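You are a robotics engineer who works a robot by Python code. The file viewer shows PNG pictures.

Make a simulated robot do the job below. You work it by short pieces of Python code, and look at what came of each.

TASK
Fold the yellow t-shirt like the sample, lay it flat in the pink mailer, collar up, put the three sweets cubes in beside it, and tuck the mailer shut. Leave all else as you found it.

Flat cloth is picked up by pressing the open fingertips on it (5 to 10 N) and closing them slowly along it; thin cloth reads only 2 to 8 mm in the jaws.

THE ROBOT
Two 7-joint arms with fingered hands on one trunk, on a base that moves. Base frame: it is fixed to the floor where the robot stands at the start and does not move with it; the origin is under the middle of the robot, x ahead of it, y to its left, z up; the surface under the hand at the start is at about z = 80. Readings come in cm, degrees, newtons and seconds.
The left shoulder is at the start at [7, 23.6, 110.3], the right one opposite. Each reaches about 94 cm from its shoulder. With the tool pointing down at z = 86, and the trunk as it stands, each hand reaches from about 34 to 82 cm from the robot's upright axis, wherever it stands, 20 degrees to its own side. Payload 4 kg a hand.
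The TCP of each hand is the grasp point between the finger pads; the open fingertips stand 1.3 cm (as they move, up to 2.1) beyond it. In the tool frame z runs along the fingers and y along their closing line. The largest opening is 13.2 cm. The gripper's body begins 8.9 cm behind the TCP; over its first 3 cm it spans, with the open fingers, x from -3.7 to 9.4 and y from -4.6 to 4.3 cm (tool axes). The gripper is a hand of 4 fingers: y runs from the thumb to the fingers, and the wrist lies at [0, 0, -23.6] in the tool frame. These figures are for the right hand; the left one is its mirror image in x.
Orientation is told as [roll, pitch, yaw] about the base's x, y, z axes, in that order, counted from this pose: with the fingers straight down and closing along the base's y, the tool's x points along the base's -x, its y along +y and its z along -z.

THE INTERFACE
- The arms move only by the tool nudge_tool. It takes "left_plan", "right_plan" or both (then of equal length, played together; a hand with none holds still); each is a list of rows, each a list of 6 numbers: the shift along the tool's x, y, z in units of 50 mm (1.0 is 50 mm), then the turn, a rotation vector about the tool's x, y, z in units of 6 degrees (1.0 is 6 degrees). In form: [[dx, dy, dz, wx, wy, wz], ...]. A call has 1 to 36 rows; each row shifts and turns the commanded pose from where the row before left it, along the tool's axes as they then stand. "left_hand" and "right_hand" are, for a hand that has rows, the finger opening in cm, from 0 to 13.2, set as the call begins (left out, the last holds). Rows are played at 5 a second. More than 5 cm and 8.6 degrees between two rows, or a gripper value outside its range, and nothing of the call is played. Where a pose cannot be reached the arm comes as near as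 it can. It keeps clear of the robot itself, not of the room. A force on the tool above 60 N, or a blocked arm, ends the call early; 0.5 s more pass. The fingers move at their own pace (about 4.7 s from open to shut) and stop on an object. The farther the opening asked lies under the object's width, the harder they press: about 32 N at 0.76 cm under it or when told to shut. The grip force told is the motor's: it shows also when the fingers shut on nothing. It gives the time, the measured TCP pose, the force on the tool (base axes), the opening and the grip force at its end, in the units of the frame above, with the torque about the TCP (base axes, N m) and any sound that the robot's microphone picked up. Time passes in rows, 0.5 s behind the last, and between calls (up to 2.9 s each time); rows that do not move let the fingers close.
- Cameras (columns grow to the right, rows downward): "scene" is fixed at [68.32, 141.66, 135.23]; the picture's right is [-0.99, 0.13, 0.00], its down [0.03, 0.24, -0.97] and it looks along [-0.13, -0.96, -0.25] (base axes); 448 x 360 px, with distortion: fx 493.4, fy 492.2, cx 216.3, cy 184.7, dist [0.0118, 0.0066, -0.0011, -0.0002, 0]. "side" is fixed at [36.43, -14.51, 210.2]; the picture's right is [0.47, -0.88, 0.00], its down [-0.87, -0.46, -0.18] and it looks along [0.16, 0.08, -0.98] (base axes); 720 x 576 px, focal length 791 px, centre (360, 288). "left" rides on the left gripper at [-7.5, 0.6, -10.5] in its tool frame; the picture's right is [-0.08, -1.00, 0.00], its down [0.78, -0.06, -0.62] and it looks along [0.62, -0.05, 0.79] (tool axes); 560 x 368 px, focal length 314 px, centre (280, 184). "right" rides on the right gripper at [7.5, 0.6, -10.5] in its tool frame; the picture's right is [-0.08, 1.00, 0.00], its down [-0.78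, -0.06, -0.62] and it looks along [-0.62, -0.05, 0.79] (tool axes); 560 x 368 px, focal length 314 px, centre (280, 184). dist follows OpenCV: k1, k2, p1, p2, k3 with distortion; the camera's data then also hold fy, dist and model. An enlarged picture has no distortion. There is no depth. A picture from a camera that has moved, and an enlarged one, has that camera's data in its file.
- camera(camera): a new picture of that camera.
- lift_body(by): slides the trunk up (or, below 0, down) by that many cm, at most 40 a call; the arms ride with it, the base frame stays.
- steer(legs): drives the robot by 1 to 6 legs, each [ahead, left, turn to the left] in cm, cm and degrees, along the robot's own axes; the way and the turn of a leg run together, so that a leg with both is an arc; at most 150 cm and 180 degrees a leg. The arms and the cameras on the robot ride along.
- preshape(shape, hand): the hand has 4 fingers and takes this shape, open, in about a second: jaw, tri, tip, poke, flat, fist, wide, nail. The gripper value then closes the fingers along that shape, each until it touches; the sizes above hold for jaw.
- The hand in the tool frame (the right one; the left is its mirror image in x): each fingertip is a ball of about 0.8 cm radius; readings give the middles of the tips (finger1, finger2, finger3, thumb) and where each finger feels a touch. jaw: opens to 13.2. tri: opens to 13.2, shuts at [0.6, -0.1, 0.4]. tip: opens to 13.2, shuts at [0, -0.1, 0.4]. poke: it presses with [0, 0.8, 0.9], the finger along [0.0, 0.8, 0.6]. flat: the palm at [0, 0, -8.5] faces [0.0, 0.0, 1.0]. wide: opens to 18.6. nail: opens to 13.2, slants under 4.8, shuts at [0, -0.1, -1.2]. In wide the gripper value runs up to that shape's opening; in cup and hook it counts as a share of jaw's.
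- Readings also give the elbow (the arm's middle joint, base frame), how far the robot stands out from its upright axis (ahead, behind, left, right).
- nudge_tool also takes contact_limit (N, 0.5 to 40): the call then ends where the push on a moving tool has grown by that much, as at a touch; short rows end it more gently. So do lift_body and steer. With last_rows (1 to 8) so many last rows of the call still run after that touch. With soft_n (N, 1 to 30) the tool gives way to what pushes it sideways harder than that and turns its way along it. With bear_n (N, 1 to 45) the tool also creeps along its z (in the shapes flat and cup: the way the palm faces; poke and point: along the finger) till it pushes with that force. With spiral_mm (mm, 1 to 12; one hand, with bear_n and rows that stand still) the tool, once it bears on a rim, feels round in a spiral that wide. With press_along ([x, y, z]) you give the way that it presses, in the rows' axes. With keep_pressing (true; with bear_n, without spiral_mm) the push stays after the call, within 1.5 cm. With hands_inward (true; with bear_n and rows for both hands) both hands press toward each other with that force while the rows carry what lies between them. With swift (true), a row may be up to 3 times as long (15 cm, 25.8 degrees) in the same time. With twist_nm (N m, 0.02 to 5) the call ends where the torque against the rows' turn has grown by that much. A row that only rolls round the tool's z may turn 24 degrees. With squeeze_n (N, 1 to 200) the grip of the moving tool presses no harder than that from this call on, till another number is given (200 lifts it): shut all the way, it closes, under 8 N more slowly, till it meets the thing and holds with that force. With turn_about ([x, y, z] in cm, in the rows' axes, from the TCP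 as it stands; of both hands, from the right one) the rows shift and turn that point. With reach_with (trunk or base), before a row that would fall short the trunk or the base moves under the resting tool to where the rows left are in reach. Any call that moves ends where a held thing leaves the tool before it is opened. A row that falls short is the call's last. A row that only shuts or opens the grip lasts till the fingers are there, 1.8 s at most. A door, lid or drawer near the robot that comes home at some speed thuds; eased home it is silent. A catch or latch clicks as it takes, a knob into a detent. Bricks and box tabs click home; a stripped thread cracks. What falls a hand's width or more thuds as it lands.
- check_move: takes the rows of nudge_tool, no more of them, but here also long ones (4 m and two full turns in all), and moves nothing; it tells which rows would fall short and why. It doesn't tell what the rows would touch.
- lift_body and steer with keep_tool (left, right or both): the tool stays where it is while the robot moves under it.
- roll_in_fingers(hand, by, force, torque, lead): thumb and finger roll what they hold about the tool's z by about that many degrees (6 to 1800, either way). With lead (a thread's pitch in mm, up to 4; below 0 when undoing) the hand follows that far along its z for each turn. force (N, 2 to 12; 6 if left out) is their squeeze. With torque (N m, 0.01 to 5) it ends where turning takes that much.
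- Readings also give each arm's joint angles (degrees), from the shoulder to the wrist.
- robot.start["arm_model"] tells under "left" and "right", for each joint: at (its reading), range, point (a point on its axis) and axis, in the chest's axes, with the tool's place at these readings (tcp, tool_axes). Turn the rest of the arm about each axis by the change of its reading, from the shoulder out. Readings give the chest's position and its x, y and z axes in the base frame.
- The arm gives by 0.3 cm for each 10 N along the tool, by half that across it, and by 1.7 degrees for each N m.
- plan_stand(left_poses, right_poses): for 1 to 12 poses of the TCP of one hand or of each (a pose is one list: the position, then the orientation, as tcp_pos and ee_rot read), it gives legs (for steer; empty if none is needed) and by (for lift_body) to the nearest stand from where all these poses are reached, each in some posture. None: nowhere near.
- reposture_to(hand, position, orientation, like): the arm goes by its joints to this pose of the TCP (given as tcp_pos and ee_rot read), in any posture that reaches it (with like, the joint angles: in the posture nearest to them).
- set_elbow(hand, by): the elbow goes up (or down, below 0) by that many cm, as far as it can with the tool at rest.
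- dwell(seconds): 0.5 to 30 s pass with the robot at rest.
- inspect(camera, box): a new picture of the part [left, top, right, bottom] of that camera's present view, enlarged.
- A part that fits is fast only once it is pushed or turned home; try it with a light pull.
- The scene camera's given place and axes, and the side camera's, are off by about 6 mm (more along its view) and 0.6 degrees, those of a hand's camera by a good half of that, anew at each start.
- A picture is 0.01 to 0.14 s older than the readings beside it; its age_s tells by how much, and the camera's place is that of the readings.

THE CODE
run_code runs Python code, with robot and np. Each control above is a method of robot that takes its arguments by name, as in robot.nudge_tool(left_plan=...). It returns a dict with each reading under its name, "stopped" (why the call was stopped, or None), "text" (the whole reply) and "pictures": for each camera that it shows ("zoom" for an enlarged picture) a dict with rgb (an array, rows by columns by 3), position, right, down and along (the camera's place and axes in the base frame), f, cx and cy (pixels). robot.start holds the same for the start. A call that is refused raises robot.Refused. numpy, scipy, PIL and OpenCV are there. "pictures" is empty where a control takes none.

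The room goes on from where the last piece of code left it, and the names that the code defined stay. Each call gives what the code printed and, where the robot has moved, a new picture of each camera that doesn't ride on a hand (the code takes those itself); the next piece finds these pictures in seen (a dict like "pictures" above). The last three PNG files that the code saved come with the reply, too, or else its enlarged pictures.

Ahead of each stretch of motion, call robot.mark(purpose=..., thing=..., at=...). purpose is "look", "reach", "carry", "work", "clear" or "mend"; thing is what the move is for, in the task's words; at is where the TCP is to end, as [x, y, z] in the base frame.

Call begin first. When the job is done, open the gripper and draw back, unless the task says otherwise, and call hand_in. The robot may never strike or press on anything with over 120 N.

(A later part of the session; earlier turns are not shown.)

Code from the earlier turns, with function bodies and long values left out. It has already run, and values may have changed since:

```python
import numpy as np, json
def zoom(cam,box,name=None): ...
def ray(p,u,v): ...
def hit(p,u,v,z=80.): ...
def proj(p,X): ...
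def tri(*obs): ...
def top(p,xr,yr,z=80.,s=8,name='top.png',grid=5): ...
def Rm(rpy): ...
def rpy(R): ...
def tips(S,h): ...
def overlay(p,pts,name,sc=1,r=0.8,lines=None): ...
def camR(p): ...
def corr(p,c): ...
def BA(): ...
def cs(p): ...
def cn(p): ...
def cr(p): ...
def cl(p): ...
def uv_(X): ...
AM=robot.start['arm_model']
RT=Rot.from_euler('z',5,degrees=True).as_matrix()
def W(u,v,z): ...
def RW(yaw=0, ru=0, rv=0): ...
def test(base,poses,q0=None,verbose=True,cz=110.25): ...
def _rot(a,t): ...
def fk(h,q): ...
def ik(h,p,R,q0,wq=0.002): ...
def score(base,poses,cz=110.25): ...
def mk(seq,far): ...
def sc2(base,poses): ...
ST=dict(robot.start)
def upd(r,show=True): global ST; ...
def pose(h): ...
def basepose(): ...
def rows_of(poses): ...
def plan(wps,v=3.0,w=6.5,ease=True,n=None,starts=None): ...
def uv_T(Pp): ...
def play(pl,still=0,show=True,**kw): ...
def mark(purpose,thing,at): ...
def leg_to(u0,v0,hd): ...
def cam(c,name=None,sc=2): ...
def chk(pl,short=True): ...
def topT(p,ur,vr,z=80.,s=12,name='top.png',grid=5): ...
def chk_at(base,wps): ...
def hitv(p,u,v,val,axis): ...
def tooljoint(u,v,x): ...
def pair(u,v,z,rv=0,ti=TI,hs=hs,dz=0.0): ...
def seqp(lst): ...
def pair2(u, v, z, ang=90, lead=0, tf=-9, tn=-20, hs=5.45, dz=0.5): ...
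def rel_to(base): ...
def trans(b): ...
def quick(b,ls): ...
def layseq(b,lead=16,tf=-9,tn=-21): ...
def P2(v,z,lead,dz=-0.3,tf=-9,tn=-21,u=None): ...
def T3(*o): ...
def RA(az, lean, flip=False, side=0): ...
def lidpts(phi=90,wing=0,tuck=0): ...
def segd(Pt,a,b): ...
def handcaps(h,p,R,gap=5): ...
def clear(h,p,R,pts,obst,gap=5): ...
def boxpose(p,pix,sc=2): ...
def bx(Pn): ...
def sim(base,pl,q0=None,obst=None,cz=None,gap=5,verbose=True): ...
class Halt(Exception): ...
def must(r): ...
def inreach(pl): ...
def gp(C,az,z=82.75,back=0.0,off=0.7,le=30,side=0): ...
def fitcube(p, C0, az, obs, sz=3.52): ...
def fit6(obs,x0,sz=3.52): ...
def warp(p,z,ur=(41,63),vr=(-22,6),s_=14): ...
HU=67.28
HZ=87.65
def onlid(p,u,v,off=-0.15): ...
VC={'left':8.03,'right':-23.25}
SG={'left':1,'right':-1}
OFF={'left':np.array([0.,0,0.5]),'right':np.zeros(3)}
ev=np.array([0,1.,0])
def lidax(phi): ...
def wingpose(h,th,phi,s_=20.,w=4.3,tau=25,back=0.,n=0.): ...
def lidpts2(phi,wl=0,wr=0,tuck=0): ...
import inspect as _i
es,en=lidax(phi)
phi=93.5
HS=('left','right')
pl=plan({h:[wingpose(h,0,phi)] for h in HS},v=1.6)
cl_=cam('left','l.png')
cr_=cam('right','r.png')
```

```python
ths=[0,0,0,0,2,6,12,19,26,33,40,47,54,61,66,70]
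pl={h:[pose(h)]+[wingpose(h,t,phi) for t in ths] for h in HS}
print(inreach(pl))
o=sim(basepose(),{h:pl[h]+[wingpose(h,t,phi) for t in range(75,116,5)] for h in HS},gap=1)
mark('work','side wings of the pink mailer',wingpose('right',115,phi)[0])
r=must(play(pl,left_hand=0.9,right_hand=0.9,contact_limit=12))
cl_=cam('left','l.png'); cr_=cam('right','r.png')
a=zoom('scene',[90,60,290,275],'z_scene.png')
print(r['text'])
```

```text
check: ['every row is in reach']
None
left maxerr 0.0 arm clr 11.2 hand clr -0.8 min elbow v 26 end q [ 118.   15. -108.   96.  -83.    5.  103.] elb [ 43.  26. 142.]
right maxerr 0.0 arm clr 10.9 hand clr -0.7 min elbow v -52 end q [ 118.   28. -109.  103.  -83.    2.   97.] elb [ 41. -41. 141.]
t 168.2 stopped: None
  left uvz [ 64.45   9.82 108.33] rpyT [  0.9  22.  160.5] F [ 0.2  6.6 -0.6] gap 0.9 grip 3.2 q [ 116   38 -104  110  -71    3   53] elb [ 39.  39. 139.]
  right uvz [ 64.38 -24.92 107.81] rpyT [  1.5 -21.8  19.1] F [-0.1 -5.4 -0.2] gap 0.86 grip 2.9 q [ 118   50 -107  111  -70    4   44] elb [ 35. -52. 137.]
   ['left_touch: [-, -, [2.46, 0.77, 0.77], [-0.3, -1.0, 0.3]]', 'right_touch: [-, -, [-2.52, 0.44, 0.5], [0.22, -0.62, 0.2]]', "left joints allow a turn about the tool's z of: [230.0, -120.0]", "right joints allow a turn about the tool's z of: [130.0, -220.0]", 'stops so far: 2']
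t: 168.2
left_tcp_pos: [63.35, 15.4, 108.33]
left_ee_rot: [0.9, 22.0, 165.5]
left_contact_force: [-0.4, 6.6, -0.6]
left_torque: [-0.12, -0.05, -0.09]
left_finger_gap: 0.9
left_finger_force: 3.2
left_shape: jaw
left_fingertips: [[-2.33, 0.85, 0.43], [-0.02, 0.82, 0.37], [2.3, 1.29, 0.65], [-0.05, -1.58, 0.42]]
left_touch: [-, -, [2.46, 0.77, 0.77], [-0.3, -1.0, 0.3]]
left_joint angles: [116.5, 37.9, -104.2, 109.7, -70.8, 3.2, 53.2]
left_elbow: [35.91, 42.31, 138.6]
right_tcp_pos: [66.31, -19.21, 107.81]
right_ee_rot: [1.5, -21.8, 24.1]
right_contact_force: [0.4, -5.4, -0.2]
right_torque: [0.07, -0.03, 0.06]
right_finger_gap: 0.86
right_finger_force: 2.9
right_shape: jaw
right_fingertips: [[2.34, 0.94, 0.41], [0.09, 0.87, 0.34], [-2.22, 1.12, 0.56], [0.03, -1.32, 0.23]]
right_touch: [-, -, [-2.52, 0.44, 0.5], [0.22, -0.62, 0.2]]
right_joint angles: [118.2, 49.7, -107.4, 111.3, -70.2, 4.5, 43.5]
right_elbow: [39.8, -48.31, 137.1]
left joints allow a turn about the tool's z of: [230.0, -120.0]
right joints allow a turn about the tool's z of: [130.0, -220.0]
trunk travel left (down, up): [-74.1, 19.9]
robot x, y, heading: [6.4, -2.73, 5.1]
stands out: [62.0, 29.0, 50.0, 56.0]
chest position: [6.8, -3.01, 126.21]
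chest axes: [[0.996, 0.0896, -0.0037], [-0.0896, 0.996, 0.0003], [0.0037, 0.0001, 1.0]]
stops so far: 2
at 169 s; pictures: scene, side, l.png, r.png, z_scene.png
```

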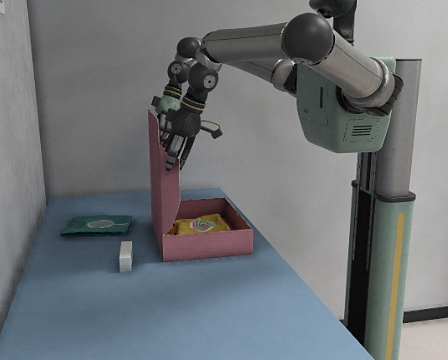

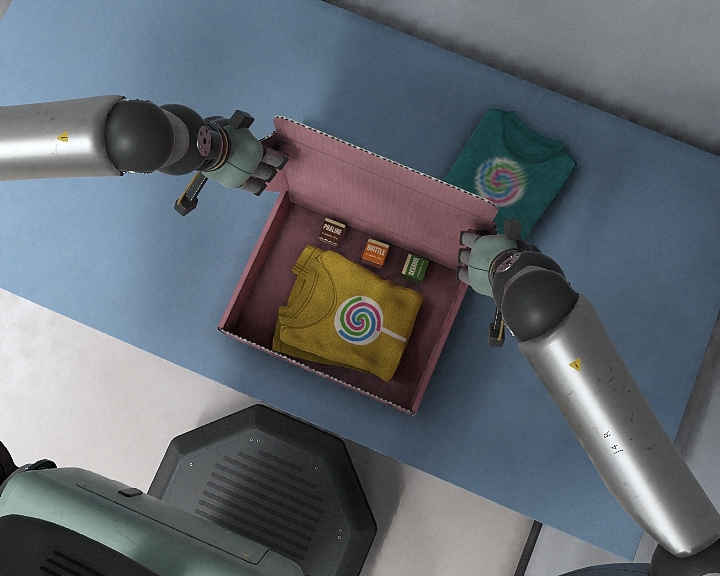

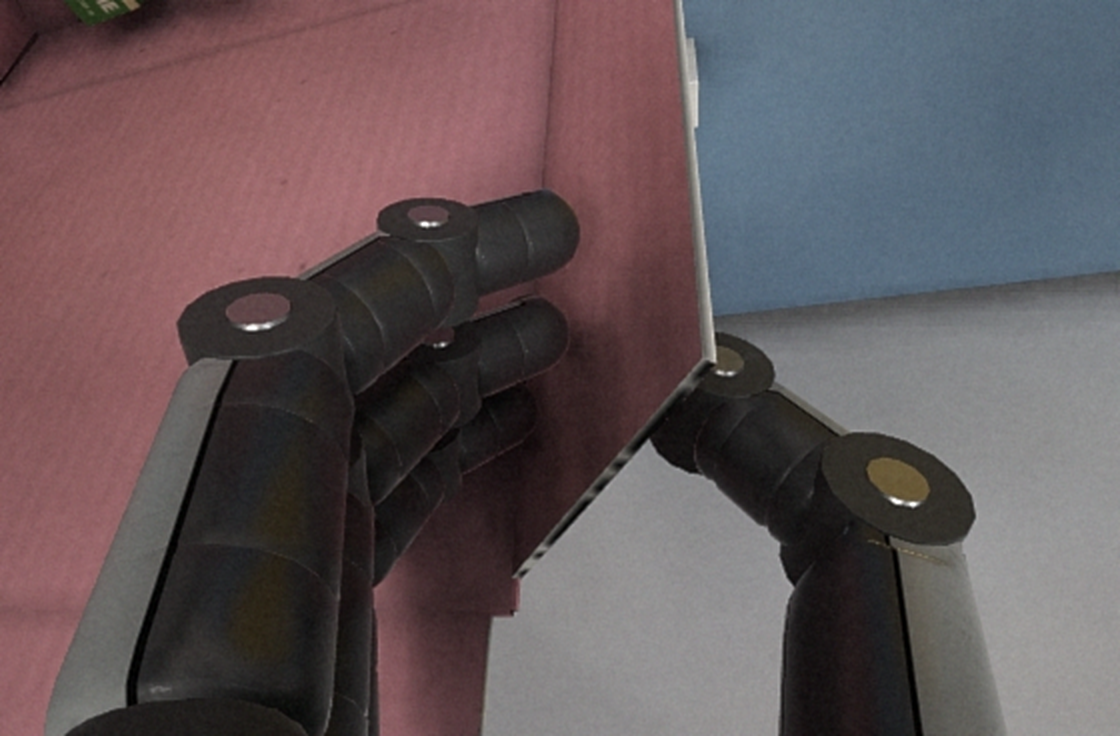

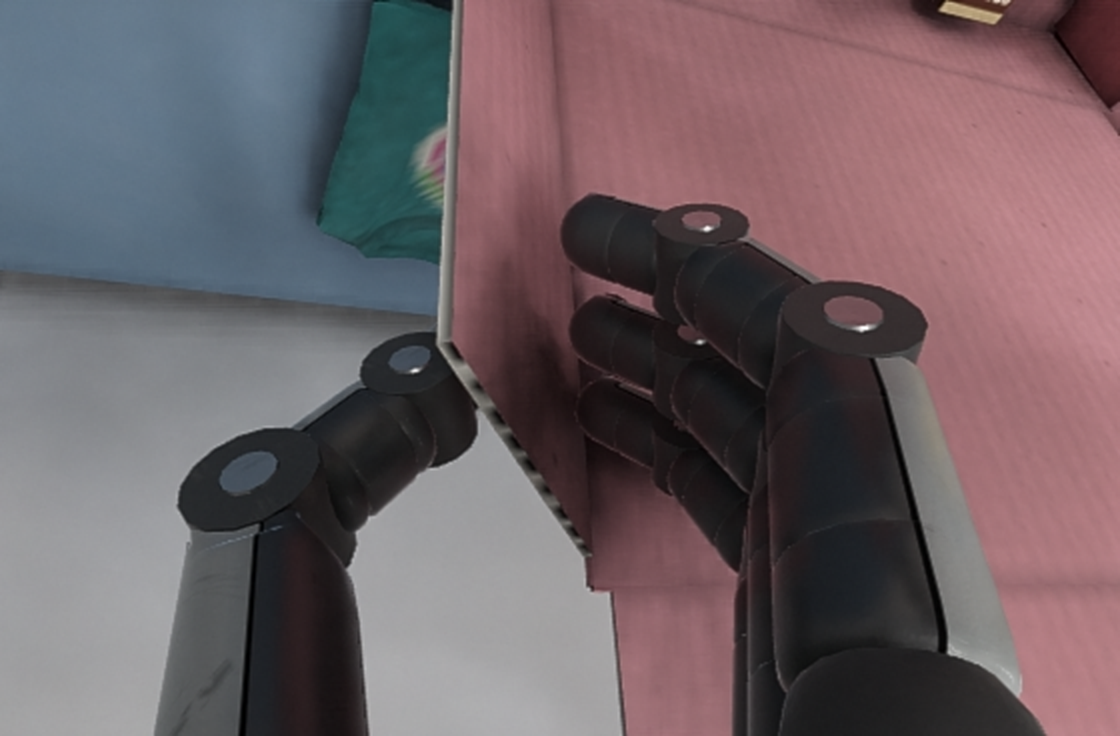

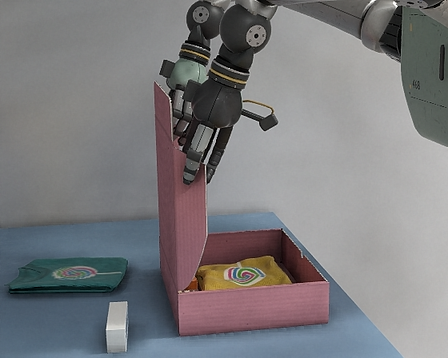

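```python
from scipy.optimize import least_squares
def wpt(h,ph,th,s_,w,hu=None,dv=0):
    es,en=lidax(ph); t=np.radians(th)
    return RT@(np.array([HU if hu is None else hu,VC[h]+dv,HZ])+s_*es+w*(SG[h]*np.cos(t)*ev+np.sin(t)*en))
def fitwing(h,c,corner,top,x0=(90,50,0,0)):
    def f(x):
        off=RT@np.array([0,0,x[3]])
        return np.r_[proj(c,wpt(h,x[0],x[1],22.2,6.3,dv=x[2])+off)*2-corner,proj(c,wpt(h,x[0],x[1],24.3,0,dv=x[2])+off)*2-top]
    s=least_squares(f,x0); return s.x.round(2),s.fun.round(1)
print(fitwing('left',cl_,np.array([708,362]),np.array([518,577])))
print(fitwing('right',cr_,np.array([446,345]),np.array([588,555])))
b=zoom('side',[200,80,560,430],'z_side.png')
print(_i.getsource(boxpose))
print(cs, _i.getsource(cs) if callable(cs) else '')
```

```text
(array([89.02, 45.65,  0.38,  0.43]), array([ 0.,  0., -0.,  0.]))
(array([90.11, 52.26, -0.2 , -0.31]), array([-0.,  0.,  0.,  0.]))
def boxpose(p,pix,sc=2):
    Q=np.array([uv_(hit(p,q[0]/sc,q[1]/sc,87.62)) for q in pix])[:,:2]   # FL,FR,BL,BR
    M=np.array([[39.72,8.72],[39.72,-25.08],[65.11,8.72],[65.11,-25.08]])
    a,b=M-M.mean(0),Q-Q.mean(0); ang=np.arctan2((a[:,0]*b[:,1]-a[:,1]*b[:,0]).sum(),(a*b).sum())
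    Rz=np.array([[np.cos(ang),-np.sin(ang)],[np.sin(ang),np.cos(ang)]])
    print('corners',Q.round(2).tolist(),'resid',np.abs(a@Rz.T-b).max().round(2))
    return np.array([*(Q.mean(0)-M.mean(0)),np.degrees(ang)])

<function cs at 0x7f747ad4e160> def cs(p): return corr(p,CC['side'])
at 170 s; pictures: z_side.png
```

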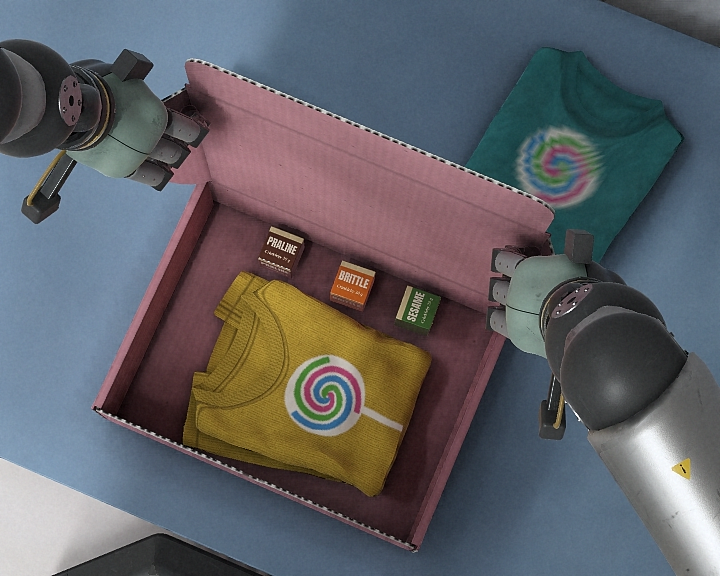

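```python
phi=90.5
T=np.array([.04,.11,.2,.29,.38,.47,.56,.65,.74,.83,.91,.97,1.])
# start: express present pose about the present crease
def wp(h,t):
    th=70+30*t
    w=3.25+(4.0-3.25)*t; n=-0.37+(2.2+0.37)*t
    return wingpose(h,th,phi,w=w,n=n)
for h in HS: print(uv_(wp(h,0)[0]),uv_(pose(h)[0]),uv_(wp(h,1)[0]))
pl={h:[pose(h)]+[wp(h,t) for t in T] for h in HS}
inreach(pl)
LID=lidpts2(phi,0,0,0); LID=LID[(LID[:,1]<=8.05)&(LID[:,1]>=-23.3)]
o=sim(basepose(),pl,gap=1.4,obst=LID)
```

```text
[ 64.53   9.49 108.17] [ 64.45   9.82 108.33] [ 63.9    5.17 108.18]
[ 64.53 -24.71 107.67] [ 64.38 -24.92 107.81] [ 63.9  -20.39 107.68]
check: ['every row is in reach']
left maxerr 0.0 arm clr 11.7 hand clr 0.1 min elbow v 30 end q [ 116.   21. -104.  105.  -81.   -2.   93.] elb [ 43.  30. 140.]
right maxerr 0.0 arm clr 11.3 hand clr 0.2 min elbow v -51 end q [ 117.   34. -107.  111.  -79.   -4.   86.] elb [ 40. -44. 140.]
at 170 s; pictures: scene, side
```

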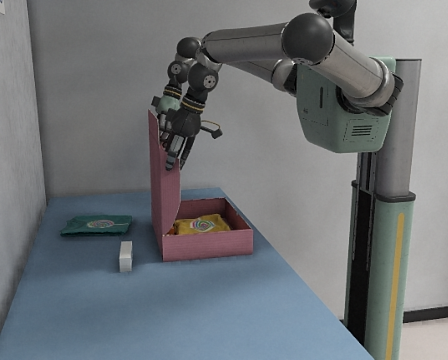

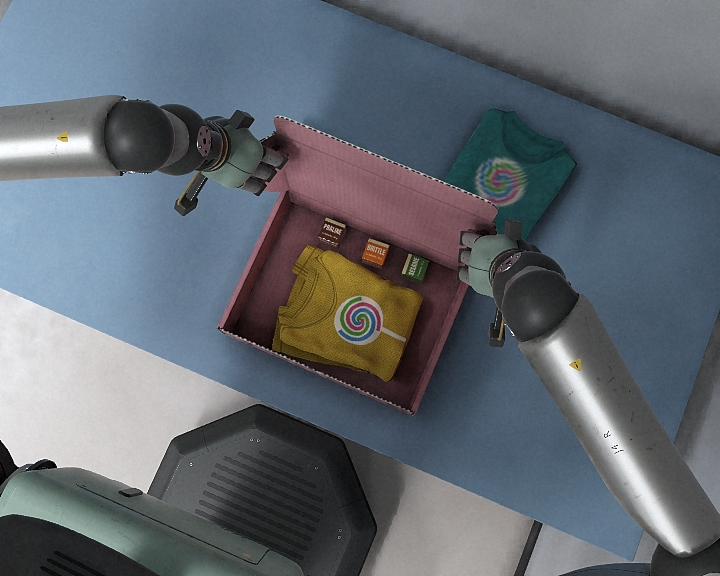

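```python
r=must(play(pl,left_hand=1.4,right_hand=1.4,contact_limit=12))
cl_=cam('left','l.png'); cr_=cam('right','r.png')
a=zoom('scene',[90,60,290,275],'z_scene.png')
for k in ('left_torque','right_torque','left_fingertips','right_fingertips'): print(k,r[k])
```

```text
t 172.8 stopped: None
  left uvz [ 63.83   5.09 108.21] rpyT [  -0.1   24.2 -170.2] F [-0.6  3.2 -0.7] gap 1.33 grip 0.1 q [ 126   18 -115  108  -70    4   96] elb [ 41.  28. 145.]
  right uvz [ 63.88 -20.33 107.68] rpyT [ -0.1 -24.4 -10. ] F [ 0.1 -4.3  0. ] gap 1.33 grip 0.1 q [ 126   32 -116  114  -72    0   89] elb [ 39. -43. 143.]
   ['left_touch: [-, -, -, [0.37, -0.58, 0.49]]', 'right_touch: [-, -, -, [-0.3, -0.74, 0.36]]', "left joints allow a turn about the tool's z of: [280.0, -80.0]", "right joints allow a turn about the tool's z of: [80.0, -270.0]", 'stops so far: 2']
left_torque [0.06, -0.06, 0.04]
right_torque [0.03, 0.02, 0.01]
left_fingertips [[-2.29, 1.45, 0.54], [0.02, 1.55, 0.51], [2.29, 1.54, 0.53], [-0.02, -1.26, 0.32]]
right_fingertips [[2.35, 1.47, 0.47], [-0.02, 1.56, 0.54], [-2.32, 1.61, 0.62], [0.02, -1.41, 0.28]]
at 173 s; pictures: scene, side, l.png, r.png, z_scene.png
```

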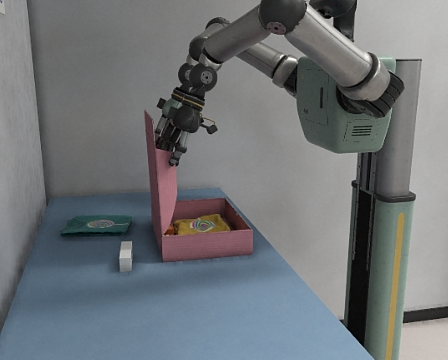

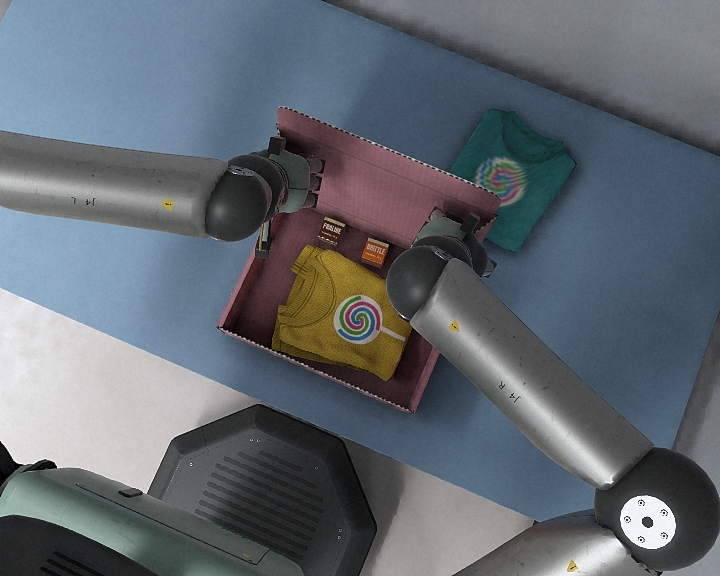

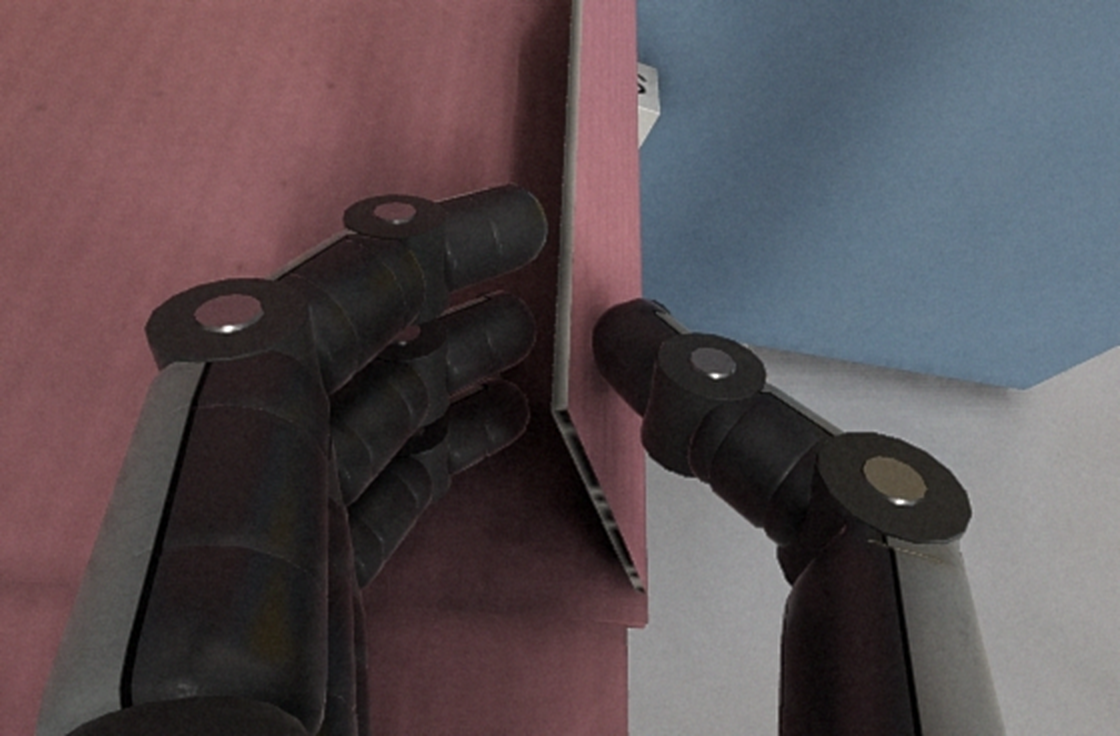

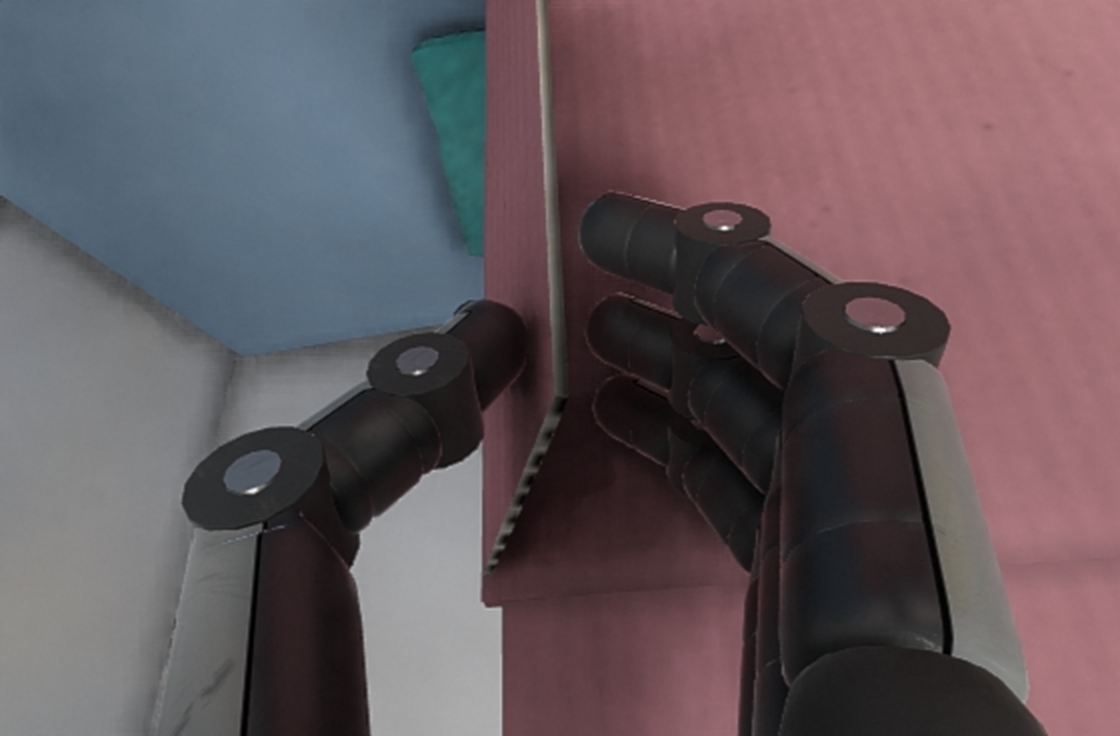

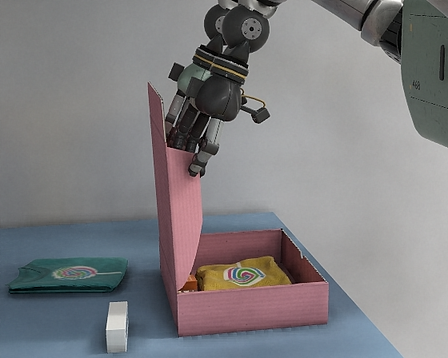

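```python
print(fitwing('left',cl_,np.array([560,410]),np.array([641,591]),x0=(92,110,0,0)))
print(fitwing('right',cr_,np.array([562,397]),np.array([491,573]),x0=(92,110,0,0)))
zs=cs(zoom('side',[200,80,560,430],'z_side.png'))
r=upd(robot.camera(camera='side'),False) if False else None
```

```text
(array([ 91.13, 122.67,   0.12,   0.24]), array([ 0., -0., -0., -0.]))
(array([ 91.52, 120.94,   0.19,  -0.28]), array([-0.,  0.,  0., -0.]))
at 173 s; pictures: z_side.png
```

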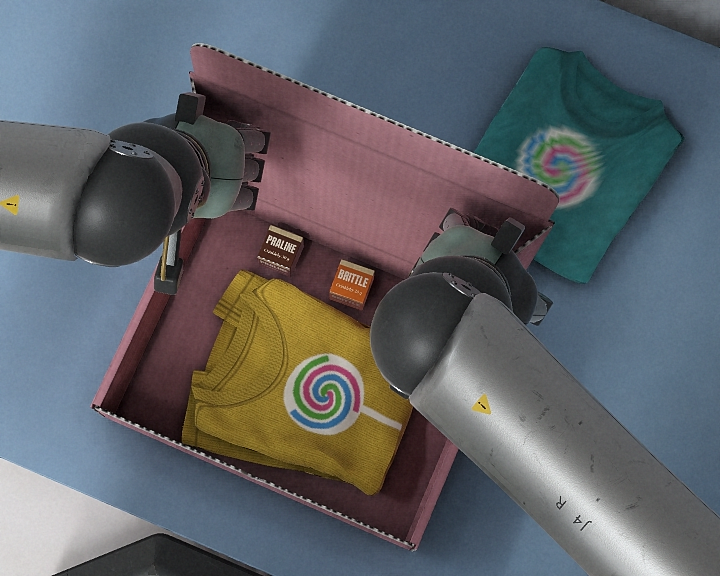

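```python
tg={h:wingpose(h,100,phi,w=4.0,n=2.0,back=1.0) for h in HS}
mark('clear','side wings of the pink mailer',tg['right'][0])
pl=plan({h:[tg[h]] for h in HS},n=5)
r=must(play(pl,still=3,left_hand=6.5,right_hand=6.5))
cl_=cam('left','l.png'); cr_=cam('right','r.png')
a=zoom('scene',[90,60,290,275],'z_scene.png')
for k in ('left_torque','right_torque','left_fingertips','right_fingertips'): print(k,r[k])
```

```text
t 175.0 stopped: None
  left uvz [ 63.51   5.13 109.14] rpyT [   0.    24.4 -170.1] F [-0.4  1.2  0.2] gap 6.47 grip 0.1 q [ 127   19 -114  109  -71    5   97] elb [ 41.  29. 145.]
  right uvz [ 63.45 -20.4  108.66] rpyT [ -0.1 -24.4  -9.7] F [-0.4 -1.8  0.7] gap 6.47 grip 0.0 q [ 127   32 -116  114  -73    1   89] elb [ 39. -43. 144.]
   ['left_mean force: [-0.36, 0.83, 0.03]', 'left_touch: [-, -, -, [-0.16, -3.4, 0.35]]', 'right_mean force: [-0.25, -1.2, 0.18]', 'right_touch: [-, -, -, [0.18, -3.41, 0.27]]', "left joints allow a turn about the tool's z of: [280.0, -80.0]", "right joints allow a turn about the tool's z of: [80.0, -270.0]", 'stops so far: 2']
left_torque [0.08, -0.03, 0.02]
right_torque [0.0, 0.01, 0.02]
left_fingertips [[-2.26, 4.0, 0.48], [0.02, 3.99, 0.44], [2.31, 3.94, 0.49], [0.01, -4.2, 0.42]]
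right_fingertips [[2.24, 4.0, 0.52], [0.08, 4.0, 0.46], [-2.3, 4.0, 0.48], [0.03, -4.2, 0.4]]
at 175 s; pictures: scene, side, l.png, r.png, z_scene.png
```

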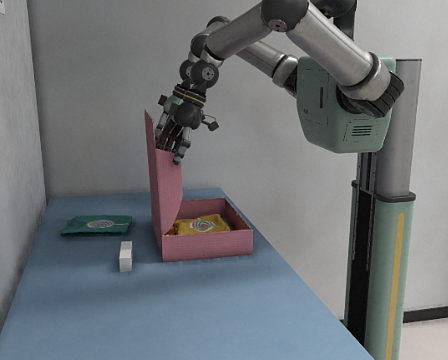

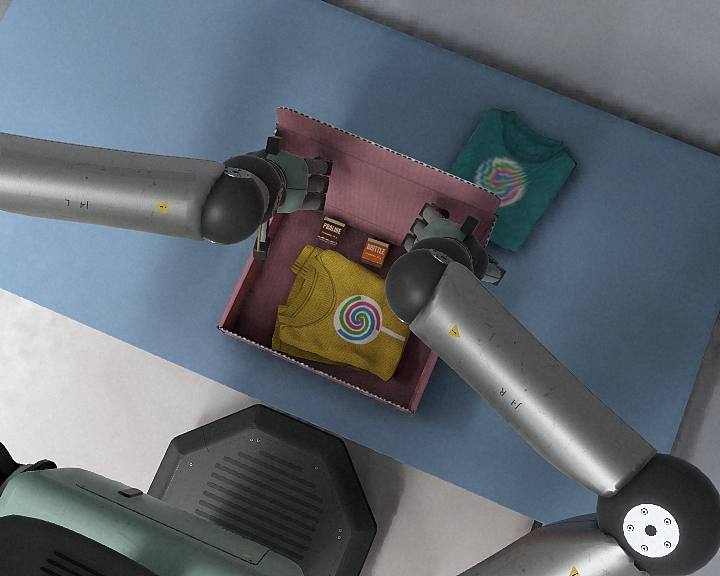

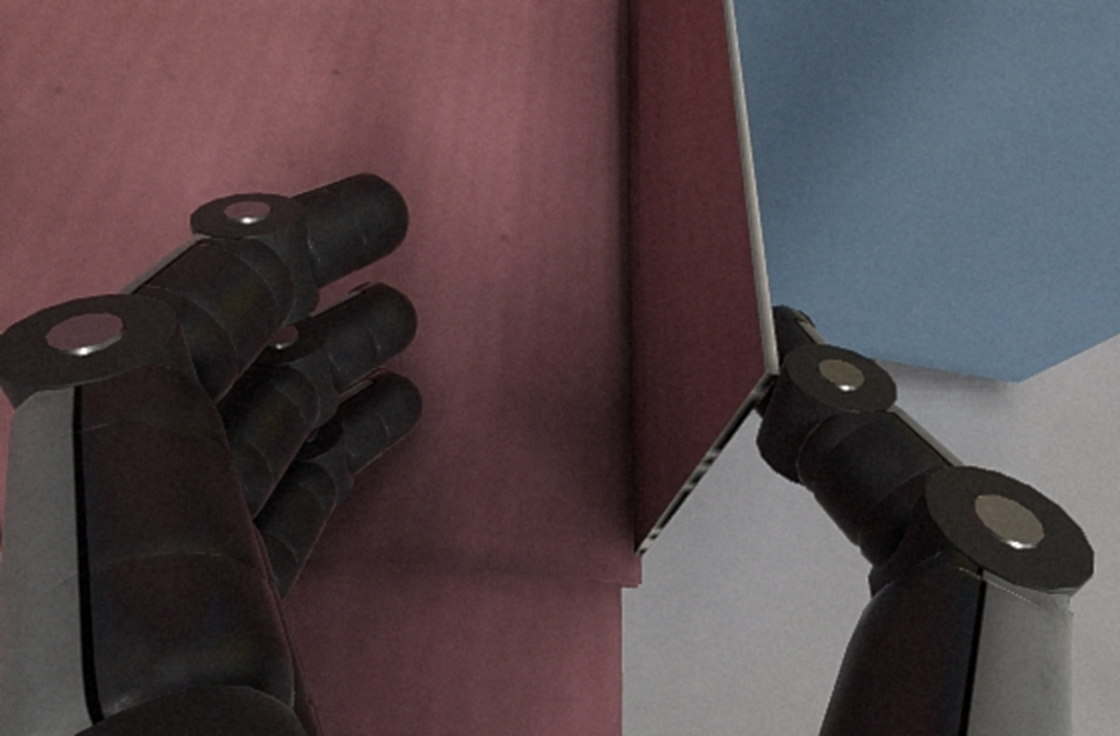

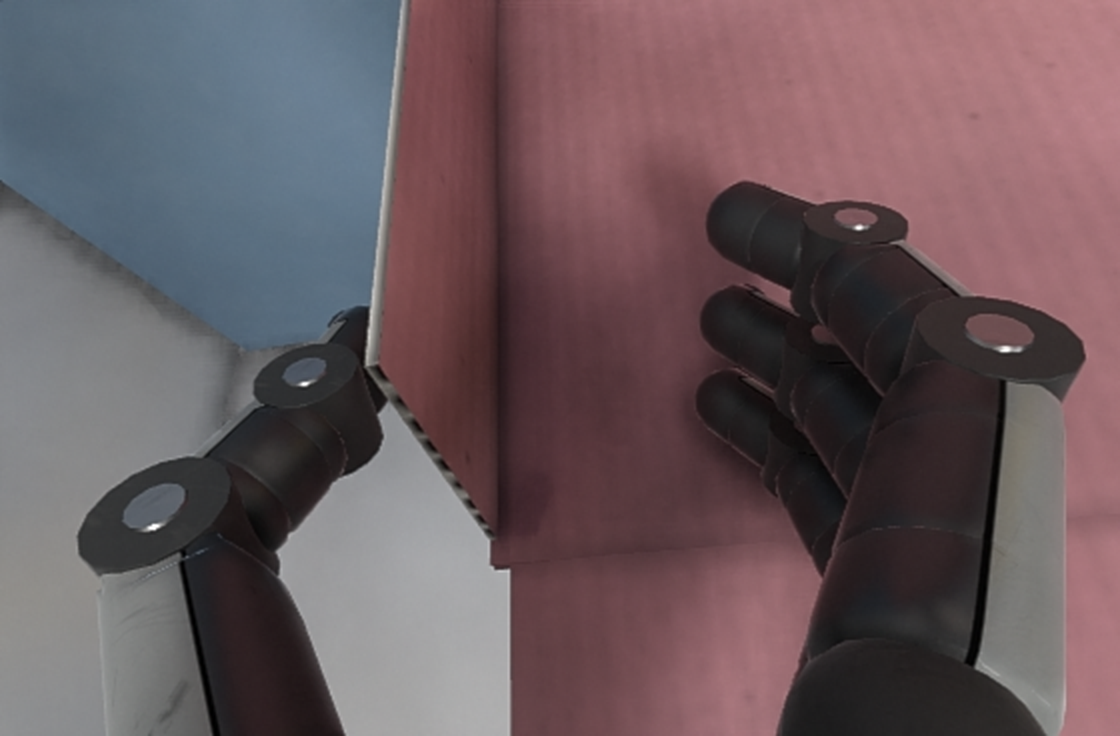

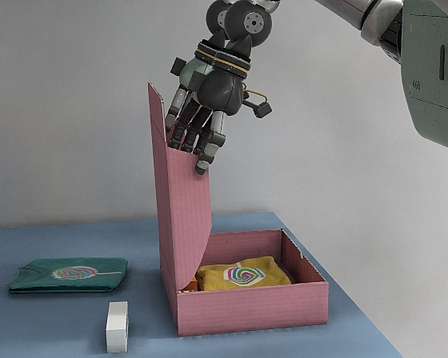

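```python
print(fitwing('left',cl_,np.array([771,373]),np.array([641,553]),x0=(92,90,0,0)))
print(fitwing('right',cr_,np.array([373,365]),np.array([494,537]),x0=(92,90,0,0)))
for h in HS: print(h,uv_T(tips(ST,h)).round(2))
```

```text
(array([90.95, 88.63,  0.29,  0.27]), array([ 0., -0., -0.,  0.]))
(array([91.53, 87.68,  0.  , -0.29]), array([-0., -0.,  0., -0.]))
left [[ 62.36   0.87 107.77]
 [ 64.39   1.24 108.75]
 [ 66.46   1.65 109.65]
 [ 62.97   9.3  108.76]]
right [[ 62.33 -16.15 107.25]
 [ 64.25 -16.48 108.2 ]
 [ 66.39 -16.84 109.17]
 [ 62.88 -24.56 108.29]]
at 175 s; pictures: none, as the robot has not moved
```

```python
for h in HS: print(h,AM[h]['range'] if 'range' in AM[h] else AM[h].keys())
zs=cs(zoom('side',[200,240,320,360],'z1.png'))
zs2=cs(zoom('side',[360,350,460,430],'z2.png'))
def tipT(h,name,gap):
    m=1 if h=='right' else -1
    return {'f1':np.array([2.3*m,gap/2+.78,.48]),'f2':np.array([0,gap/2+.78,.48]),'f3':np.array([-2.3*m,gap/2+.78,.48]),'th':np.array([0,-gap/2-.96,.4])}[name]
def flapax(t,ph):
    es,en=lidax(ph); t=np.radians(t); return np.cos(t)*es+np.sin(t)*en,-np.sin(t)*es+np.cos(t)*en
def flappose(t,thh,ph,gap,tau=30,r=4.3,vT=-1.,back=0.,push=0.,centre=False):
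    es,en=lidax(ph); ef,nf=flapax(t,ph); eh,nh=flapax(thh,ph)
    z=-np.cos(np.radians(tau))*eh-np.sin(np.radians(tau))*ev; R=np.stack([np.cross(nh,z),nh,z],1)
    C=np.array([HU,vT,HZ])+24.9*es
    p=C+r*ef-R@np.array([0,-.09,.44]) if centre else C+r*ef+(push-.95)*nf-R@tipT('left','th',gap)
    return (RT@(p-back*z+OFF['left']),RT@R)
HU=67.0; phi=92.0
for tau in (20,30,40):
    seq=[flappose(0,15,phi,3.5,tau,back=5,centre=True),flappose(0,15,phi,3.5,tau,centre=True)]+[flappose(t,th,phi,g,tau) for t,th,g in((8,35,.8),(20,45,.8),(45,68,.8),(60,78,.8),(75,82,.8),(90,85,3),(118,85,3))]
    pp=plan({'left':[wingpose('left',100,90.5,w=4,n=2,back=6)]+seq})
    print(tau,len(pp['left'])); o=sim(basepose(),pp,gap=1)
    print([x[0].round(0).tolist() for x in o['left'][::6]])
```

```text
left [[-66.0, 170.0], [-23.0, 147.0], [-147.0, 147.0], [2.0, 144.0], [-84.0, 84.0], [-115.0, 115.0], [-172.0, 172.0]]
right [[-66.0, 170.0], [-23.0, 147.0], [-147.0, 147.0], [2.0, 144.0], [-84.0, 84.0], [-115.0, 115.0], [-172.0, 172.0]]
20 41
left maxerr 0.0 arm clr 12.7 hand clr -0.6 min elbow v 19 end q [ 127.    1. -146.  132.  -34.  -83.   10.] elb [ 42.  19. 145.]
[[126.0, 18.0, -115.0, 107.0, -71.0, 5.0, 96.0], [133.0, 20.0, -110.0, 109.0, -74.0, 12.0, 91.0], [136.0, 27.0, -111.0, 108.0, -65.0, 16.0, 48.0], [137.0, 27.0, -117.0, 96.0, -55.0, 32.0, -2.0], [131.0, 20.0, -120.0, 88.0, -50.0, 34.0, -14.0], [134.0, 29.0, -120.0, 117.0, -43.0, -9.0, -9.0], [128.0, 27.0, -129.0, 134.0, -30.0, -60.0, -18.0]]
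30 41
left maxerr 0.0 arm clr 12.7 hand clr -0.8 min elbow v 28 end q [  94.   41. -134.  131.   53.  -49. -115.] elb [ 40.  41. 126.]
[[126.0, 18.0, -115.0, 107.0, -71.0, 5.0, 96.0], [133.0, 20.0, -110.0, 110.0, -74.0, 11.0, 91.0], [135.0, 32.0, -111.0, 112.0, -61.0, 12.0, 49.0], [133.0, 35.0, -115.0, 100.0, -49.0, 29.0, -3.0], [128.0, 28.0, -117.0, 91.0, -43.0, 33.0, -15.0], [129.0, 38.0, -119.0, 118.0, -34.0, -7.0, -19.0], [116.0, 44.0, -127.0, 133.0, 1.0, -49.0, -61.0]]
40 42
left maxerr 0.0 arm clr 12.5 hand clr -0.8 min elbow v 28 end q [  92.   50. -128.  129.   37.  -32. -106.] elb [ 37.  45. 125.]
[[126.0, 18.0, -115.0, 107.0, -71.0, 5.0, 96.0], [133.0, 21.0, -110.0, 110.0, -73.0, 11.0, 92.0], [134.0, 36.0, -110.0, 115.0, -59.0, 8.0, 52.0], [130.0, 43.0, -114.0, 104.0, -42.0, 26.0, -1.0], [126.0, 37.0, -116.0, 93.0, -37.0, 36.0, -17.0], [124.0, 44.0, -118.0, 114.0, -27.0, 4.0, -26.0], [114.0, 51.0, -123.0, 129.0, -1.0, -30.0, -62.0]]
at 175 s; pictures: z1.png, z2.png
```

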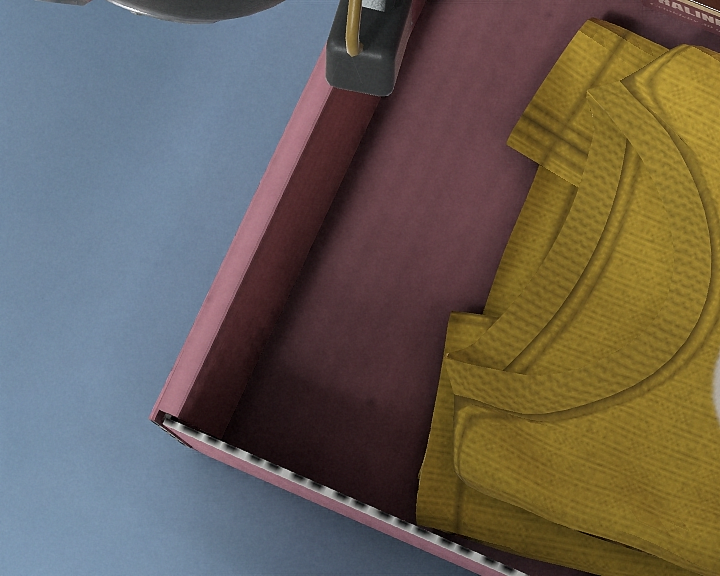

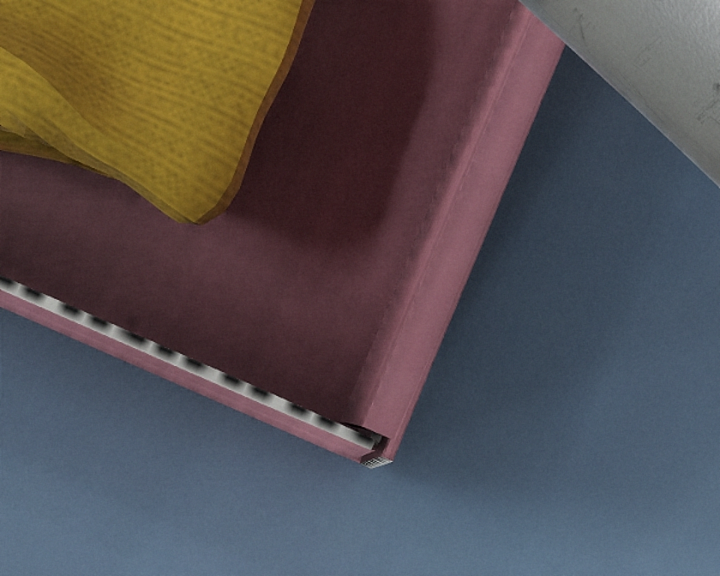

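```python
FL=uv_(hit(zs,151,418,87.62)); FR=uv_(hit(zs2,391,461,87.62)); print(FL,FR)
print(uv_(hit(zs,170,418,87.62)),uv_(hit(zs2,376,441,87.62)))
def wingtip(h,th,ph,s_,w,off=.95):
    es,en=lidax(ph); t=np.radians(th); sg=SG[h]
    ew=sg*np.cos(t)*ev+np.sin(t)*en; nw=-sg*np.sin(t)*ev+np.cos(t)*en
    return np.array([HU,VC[h],HZ])+s_*es+w*ew-off*nw
def RC(h,yaw,out,rob):
    # yaw as for the right hand (mirrored for left); out: wrist leans outward; rob: wrist leans to the robot
    return RW(yaw,out,-rob) if h=='right' else RW(180-yaw,-out,-rob)
def bytip(h,X,R,name,gap): return (RT@(X+OFF[h])-R@tipT(h,name,gap),R)
def lidco(X,ph):
    es,en=lidax(ph); d=X-np.array([HU,0,HZ]); return np.array([d@es,X[1],d@en])
for h in HS: print(h,(RT.T@RC(h,135,30,20)).round(2))
res=[]
for yaw in range(120,181,10):
  for out in (15,25,35,45):
    for rob in (-10,0,10,20):
      for gap in (4,5,6,7,8):
        R=RC('right',yaw,out,rob); X=wingtip('right',95,20,13.3,4.0)
        p,_=bytip('right',X,R,'f3',gap)
        B=lidco((p+R@tipT('right','th',gap))@RT,20)
        oth=[((p+R@tipT('right',k,gap))@RT) for k in('f1','f2')]
        if abs(B[2]+.95)<.35 and B[1]>VC['right']+1.5:
            res.append((yaw,out,rob,gap,B.round(1).tolist(),[(o_-X).round(1).tolist() for o_ in oth[1:]]))
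for x in res: print(x)
```

```text
[41.86  9.43 87.62] [ 41.57 -24.35  87.62]
[42.11  8.86 87.62] [ 41.83 -23.89  87.62]
left [[-0.79 -0.54  0.3 ]
 [-0.61  0.61 -0.5 ]
 [ 0.09 -0.57 -0.81]]
right [[ 0.79 -0.54  0.3 ]
 [-0.61 -0.61  0.5 ]
 [-0.09 -0.57 -0.81]]
(120, 15, 10, 7, [6.1, -21.6, -0.9], [[1.2, -1.9, -0.3]])
(120, 25, 10, 7, [6.3, -21.7, -1.2], [[1.3, -1.8, -0.6]])
(120, 35, 0, 8, [4.9, -21.5, -0.8], [[1.2, -1.6, -1.1]])
(130, 15, 10, 7, [6.8, -20.1, -1.0], [[1.5, -1.7, -0.2]])
(130, 15, 20, 5, [8.7, -21.4, -0.8], [[1.5, -1.7, 0.1]])
(130, 25, 0, 8, [5.6, -19.8, -0.8], [[1.5, -1.6, -0.7]])
(130, 25, 10, 6, [7.6, -21.0, -0.9], [[1.6, -1.6, -0.5]])
(130, 25, 20, 5, [9.0, -21.6, -1.1], [[1.6, -1.6, -0.2]])
(130, 35, 0, 7, [6.4, -20.7, -0.9], [[1.5, -1.4, -1.0]])
(130, 35, 10, 6, [7.8, -21.3, -1.3], [[1.6, -1.4, -0.7]])
(130, 45, -10, 8, [5.1, -20.7, -0.7], [[1.2, -1.2, -1.5]])
(130, 45, 0, 6, [7.1, -21.6, -0.7], [[1.5, -1.2, -1.2]])
(140, 15, 10, 7, [7.6, -18.8, -0.9], [[1.8, -1.4, -0.1]])
(140, 15, 20, 5, [9.3, -20.3, -0.6], [[1.8, -1.4, 0.2]])
(140, 15, 20, 6, [8.9, -19.6, -1.2], [[1.8, -1.4, 0.2]])
(140, 25, 0, 8, [6.7, -18.5, -1.1], [[1.8, -1.3, -0.6]])
(140, 25, 10, 6, [8.4, -19.8, -1.0], [[1.8, -1.3, -0.3]])
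(140, 25, 20, 5, [9.7, -20.5, -1.1], [[1.9, -1.3, 0.0]])
(140, 35, -10, 8, [6.0, -19.0, -0.8], [[1.6, -1.2, -1.1]])
(140, 35, 0, 6, [7.9, -20.2, -0.7], [[1.8, -1.2, -0.8]])
(140, 35, 10, 5, [9.1, -20.9, -0.9], [[1.9, -1.2, -0.5]])
(140, 35, 20, 4, [10.2, -21.5, -0.8], [[1.9, -1.2, -0.2]])
(140, 45, -10, 7, [6.7, -20.2, -0.9], [[1.6, -1.0, -1.3]])
(140, 45, 0, 6, [8.1, -20.8, -1.2], [[1.8, -1.0, -1.0]])
(140, 45, 10, 5, [9.4, -21.3, -1.3], [[1.9, -1.0, -0.7]])
(150, 15, 10, 7, [8.7, -17.7, -0.6], [[2.0, -1.1, 0.1]])
(150, 15, 10, 8, [8.3, -16.8, -1.1], [[2.0, -1.1, 0.1]])
(150, 15, 20, 6, [9.8, -18.5, -0.9], [[2.0, -1.1, 0.4]])
(150, 25, 0, 7, [8.3, -18.1, -0.7], [[2.0, -1.0, -0.5]])
(150, 25, 0, 8, [7.9, -17.3, -1.2], [[2.0, -1.0, -0.5]])
(150, 25, 10, 6, [9.4, -18.8, -1.0], [[2.0, -1.0, -0.1]])
(150, 25, 20, 5, [10.5, -19.6, -1.0], [[2.0, -1.0, 0.2]])
(150, 35, -10, 7, [7.7, -18.6, -0.7], [[1.8, -0.9, -1.0]])
(150, 35, 0, 6, [8.9, -19.3, -1.0], [[2.0, -0.9, -0.7]])
(150, 35, 10, 5, [10.0, -20.1, -1.0], [[2.1, -0.9, -0.3]])
(150, 35, 20, 4, [11.0, -20.8, -0.8], [[2.1, -0.9, 0.1]])
(150, 45, -10, 6, [8.2, -20.0, -0.9], [[1.8, -0.8, -1.1]])
(150, 45, 0, 5, [9.4, -20.6, -0.9], [[2.0, -0.8, -0.8]])
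(150, 45, 10, 4, [10.5, -21.2, -0.8], [[2.1, -0.8, -0.5]])
(150, 45, 20, 4, [11.3, -21.2, -1.2], [[2.1, -0.8, -0.1]])
(160, 15, 10, 8, [9.7, -15.8, -0.6], [[2.2, -0.8, 0.2]])
(160, 15, 20, 7, [10.6, -16.7, -0.8], [[2.1, -0.8, 0.5]])
(160, 15, 20, 8, [10.5, -15.8, -1.2], [[2.1, -0.8, 0.5]])
(160, 25, 0, 7, [9.6, -17.2, -0.7], [[2.2, -0.7, -0.3]])
(160, 25, 0, 8, [9.4, -16.3, -1.2], [[2.2, -0.7, -0.3]])
(160, 25, 10, 6, [10.5, -18.0, -0.8], [[2.2, -0.7, 0.0]])
(160, 25, 10, 7, [10.4, -17.2, -1.3], [[2.2, -0.7, 0.0]])
(160, 25, 20, 5, [11.4, -18.9, -0.7], [[2.1, -0.7, 0.4]])
(160, 25, 20, 6, [11.4, -18.0, -1.2], [[2.1, -0.7, 0.4]])
(160, 35, -10, 7, [9.0, -17.8, -1.1], [[2.1, -0.6, -0.8]])
(160, 35, 0, 6, [10.1, -18.6, -1.1], [[2.2, -0.6, -0.5]])
(160, 35, 10, 5, [11.1, -19.3, -1.0], [[2.2, -0.6, -0.1]])
(160, 35, 20, 4, [11.9, -20.1, -0.7], [[2.2, -0.6, 0.3]])
(160, 35, 20, 5, [12.0, -19.3, -1.3], [[2.2, -0.6, 0.3]])
(160, 45, -10, 5, [9.6, -20.0, -0.6], [[2.0, -0.6, -0.9]])
(160, 45, 0, 5, [10.5, -20.0, -1.2], [[2.2, -0.6, -0.6]])
(160, 45, 10, 4, [11.4, -20.6, -0.9], [[2.2, -0.6, -0.2]])
(160, 45, 20, 4, [12.3, -20.6, -1.1], [[2.2, -0.6, 0.2]])
(170, 25, 0, 8, [10.9, -15.6, -1.0], [[2.3, -0.4, -0.2]])
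(170, 25, 10, 7, [11.8, -16.4, -0.9], [[2.3, -0.4, 0.2]])
(170, 25, 20, 6, [12.5, -17.3, -0.6], [[2.2, -0.4, 0.6]])
(170, 25, 20, 7, [12.7, -16.4, -1.1], [[2.2, -0.4, 0.6]])
(170, 35, -10, 6, [10.5, -18.0, -0.7], [[2.2, -0.3, -0.6]])
(170, 35, -10, 7, [10.4, -17.2, -1.3], [[2.2, -0.3, -0.6]])
(170, 35, 0, 6, [11.3, -18.0, -1.1], [[2.3, -0.3, -0.2]])
(170, 35, 10, 5, [12.1, -18.8, -0.8], [[2.3, -0.3, 0.2]])
(170, 35, 20, 5, [13.0, -18.8, -0.9], [[2.2, -0.3, 0.6]])
(170, 45, -10, 5, [10.7, -19.5, -0.9], [[2.2, -0.3, -0.7]])
(170, 45, 10, 4, [12.4, -20.2, -0.8], [[2.3, -0.3, 0.1]])
(170, 45, 20, 4, [13.2, -20.2, -0.9], [[2.2, -0.3, 0.5]])
(180, 25, 0, 8, [12.6, -15.1, -0.7], [[2.3, -0.0, 0.0]])
(180, 25, 10, 8, [13.4, -15.1, -0.7], [[2.3, -0.0, 0.4]])
(180, 25, 20, 8, [14.2, -15.1, -0.6], [[2.2, -0.0, 0.8]])
(180, 35, -10, 6, [11.8, -17.6, -0.8], [[2.3, -0.0, -0.4]])
(180, 35, 0, 6, [12.7, -17.6, -1.0], [[2.3, 0.0, 0.0]])
(180, 35, 10, 6, [13.6, -17.6, -1.0], [[2.3, -0.0, 0.4]])
(180, 35, 20, 6, [14.4, -17.6, -0.9], [[2.2, 0.0, 0.8]])
(180, 45, -10, 5, [11.9, -19.1, -1.1], [[2.3, -0.0, -0.4]])
(180, 45, 0, 5, [12.8, -19.1, -1.3], [[2.3, -0.0, 0.0]])
(180, 45, 10, 4, [13.4, -19.8, -0.6], [[2.3, -0.0, 0.4]])
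(180, 45, 10, 5, [13.7, -19.1, -1.3], [[2.3, -0.0, 0.4]])
(180, 45, 20, 5, [14.6, -19.1, -1.1], [[2.2, 0.0, 0.8]])
at 175 s; pictures: none, as the robot has not moved
```

```python
HU=67.04; phi=91.9
GR=4.6
def RCr(ph):
    t=(92-ph)/72; return RC('right',145,42-7*t,-10+27*t)
def rwing(th,ph,back=0,outw=0,s_=13.3,w=4.0):
    R=RCr(ph); p,_=bytip('right',wingtip('right',th,ph,s_,w),R,'f3',GR)
    return (p-back*R[:,2]+outw*(RT@-ev),R)
for ph,th in((92,69),(92,105),(75,105),(60,105),(45,105),(35,105),(27,102),(20,95)):
    p,R=rwing(th,ph); cloud=lidpts2(ph,th,th,65)
    caps=handcaps('right',p,R,GR); dd=[round(float(segd(cloud,a,b)-r_),1) for a,b,r_ in caps]
    print(ph,th,'TCP',uv_(p),'B',lidco((p+R@tipT('right','th',GR))@RT,ph).round(1),dd)
```

```text
92 69 TCP [ 67.91 -25.   101.57] B [ 15.2 -22.7  -2.4] [0.1, 1.8, 4.0, 1.6, 3.3, 5.5, 3.1, 4.8, 7.1, 1.5, 2.1, 3.5, 5.3, 7.7, 10.2, 6.4]
92 105 TCP [ 67.19 -22.56 101.6 ] B [ 15.2 -20.3  -1.7] [0.1, 2.1, 4.6, 0.6, 2.6, 5.1, 1.0, 3.1, 5.6, 0.8, 1.4, 2.3, 3.0, 5.4, 7.7, 4.9]
75 105 TCP [ 63.34 -22.53 100.35] B [ 14.  -20.2  -1.9] [0.1, 2.0, 4.4, 0.7, 2.6, 4.9, 1.2, 3.1, 5.5, 1.0, 2.0, 3.5, 3.1, 5.5, 8.0, 4.4]
60 105 TCP [ 60.44 -22.5   98.37] B [ 12.9 -20.2  -1.9] [0.1, 1.9, 4.1, 0.7, 2.5, 4.8, 1.4, 3.2, 5.5, 1.0, 2.3, 4.3, 3.5, 5.9, 8.3, 4.2]
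45 105 TCP [ 58.2  -22.47  95.74] B [ 11.9 -20.1  -1.7] [0.1, 1.8, 3.9, 0.8, 2.5, 4.7, 1.6, 3.3, 5.4, 0.8, 2.4, 4.8, 4.0, 6.5, 8.5, 4.7]
35 105 TCP [ 57.15 -22.45  93.71] B [ 11.2 -20.1  -1.5] [0.1, 1.7, 3.8, 0.9, 2.5, 4.6, 1.7, 3.3, 5.4, 0.6, 2.3, 4.9, 4.3, 6.9, 8.6, 5.3]
27 102 TCP [ 56.59 -22.65  91.99] B [ 10.7 -20.2  -1.3] [0.1, 1.7, 3.8, 1.0, 2.6, 4.7, 1.9, 3.6, 5.6, 0.4, 2.2, 4.9, 4.7, 7.4, 8.7, 6.0]
20 95 TCP [ 56.33 -23.14  90.48] B [ 10.3 -20.7  -1.1] [0.1, 1.8, 4.0, 1.1, 2.8, 5.0, 2.2, 3.9, 6.1, 0.2, 2.0, 4.9, 5.2, 8.0, 9.2, 6.8]
at 175 s; pictures: none, as the robot has not moved
```

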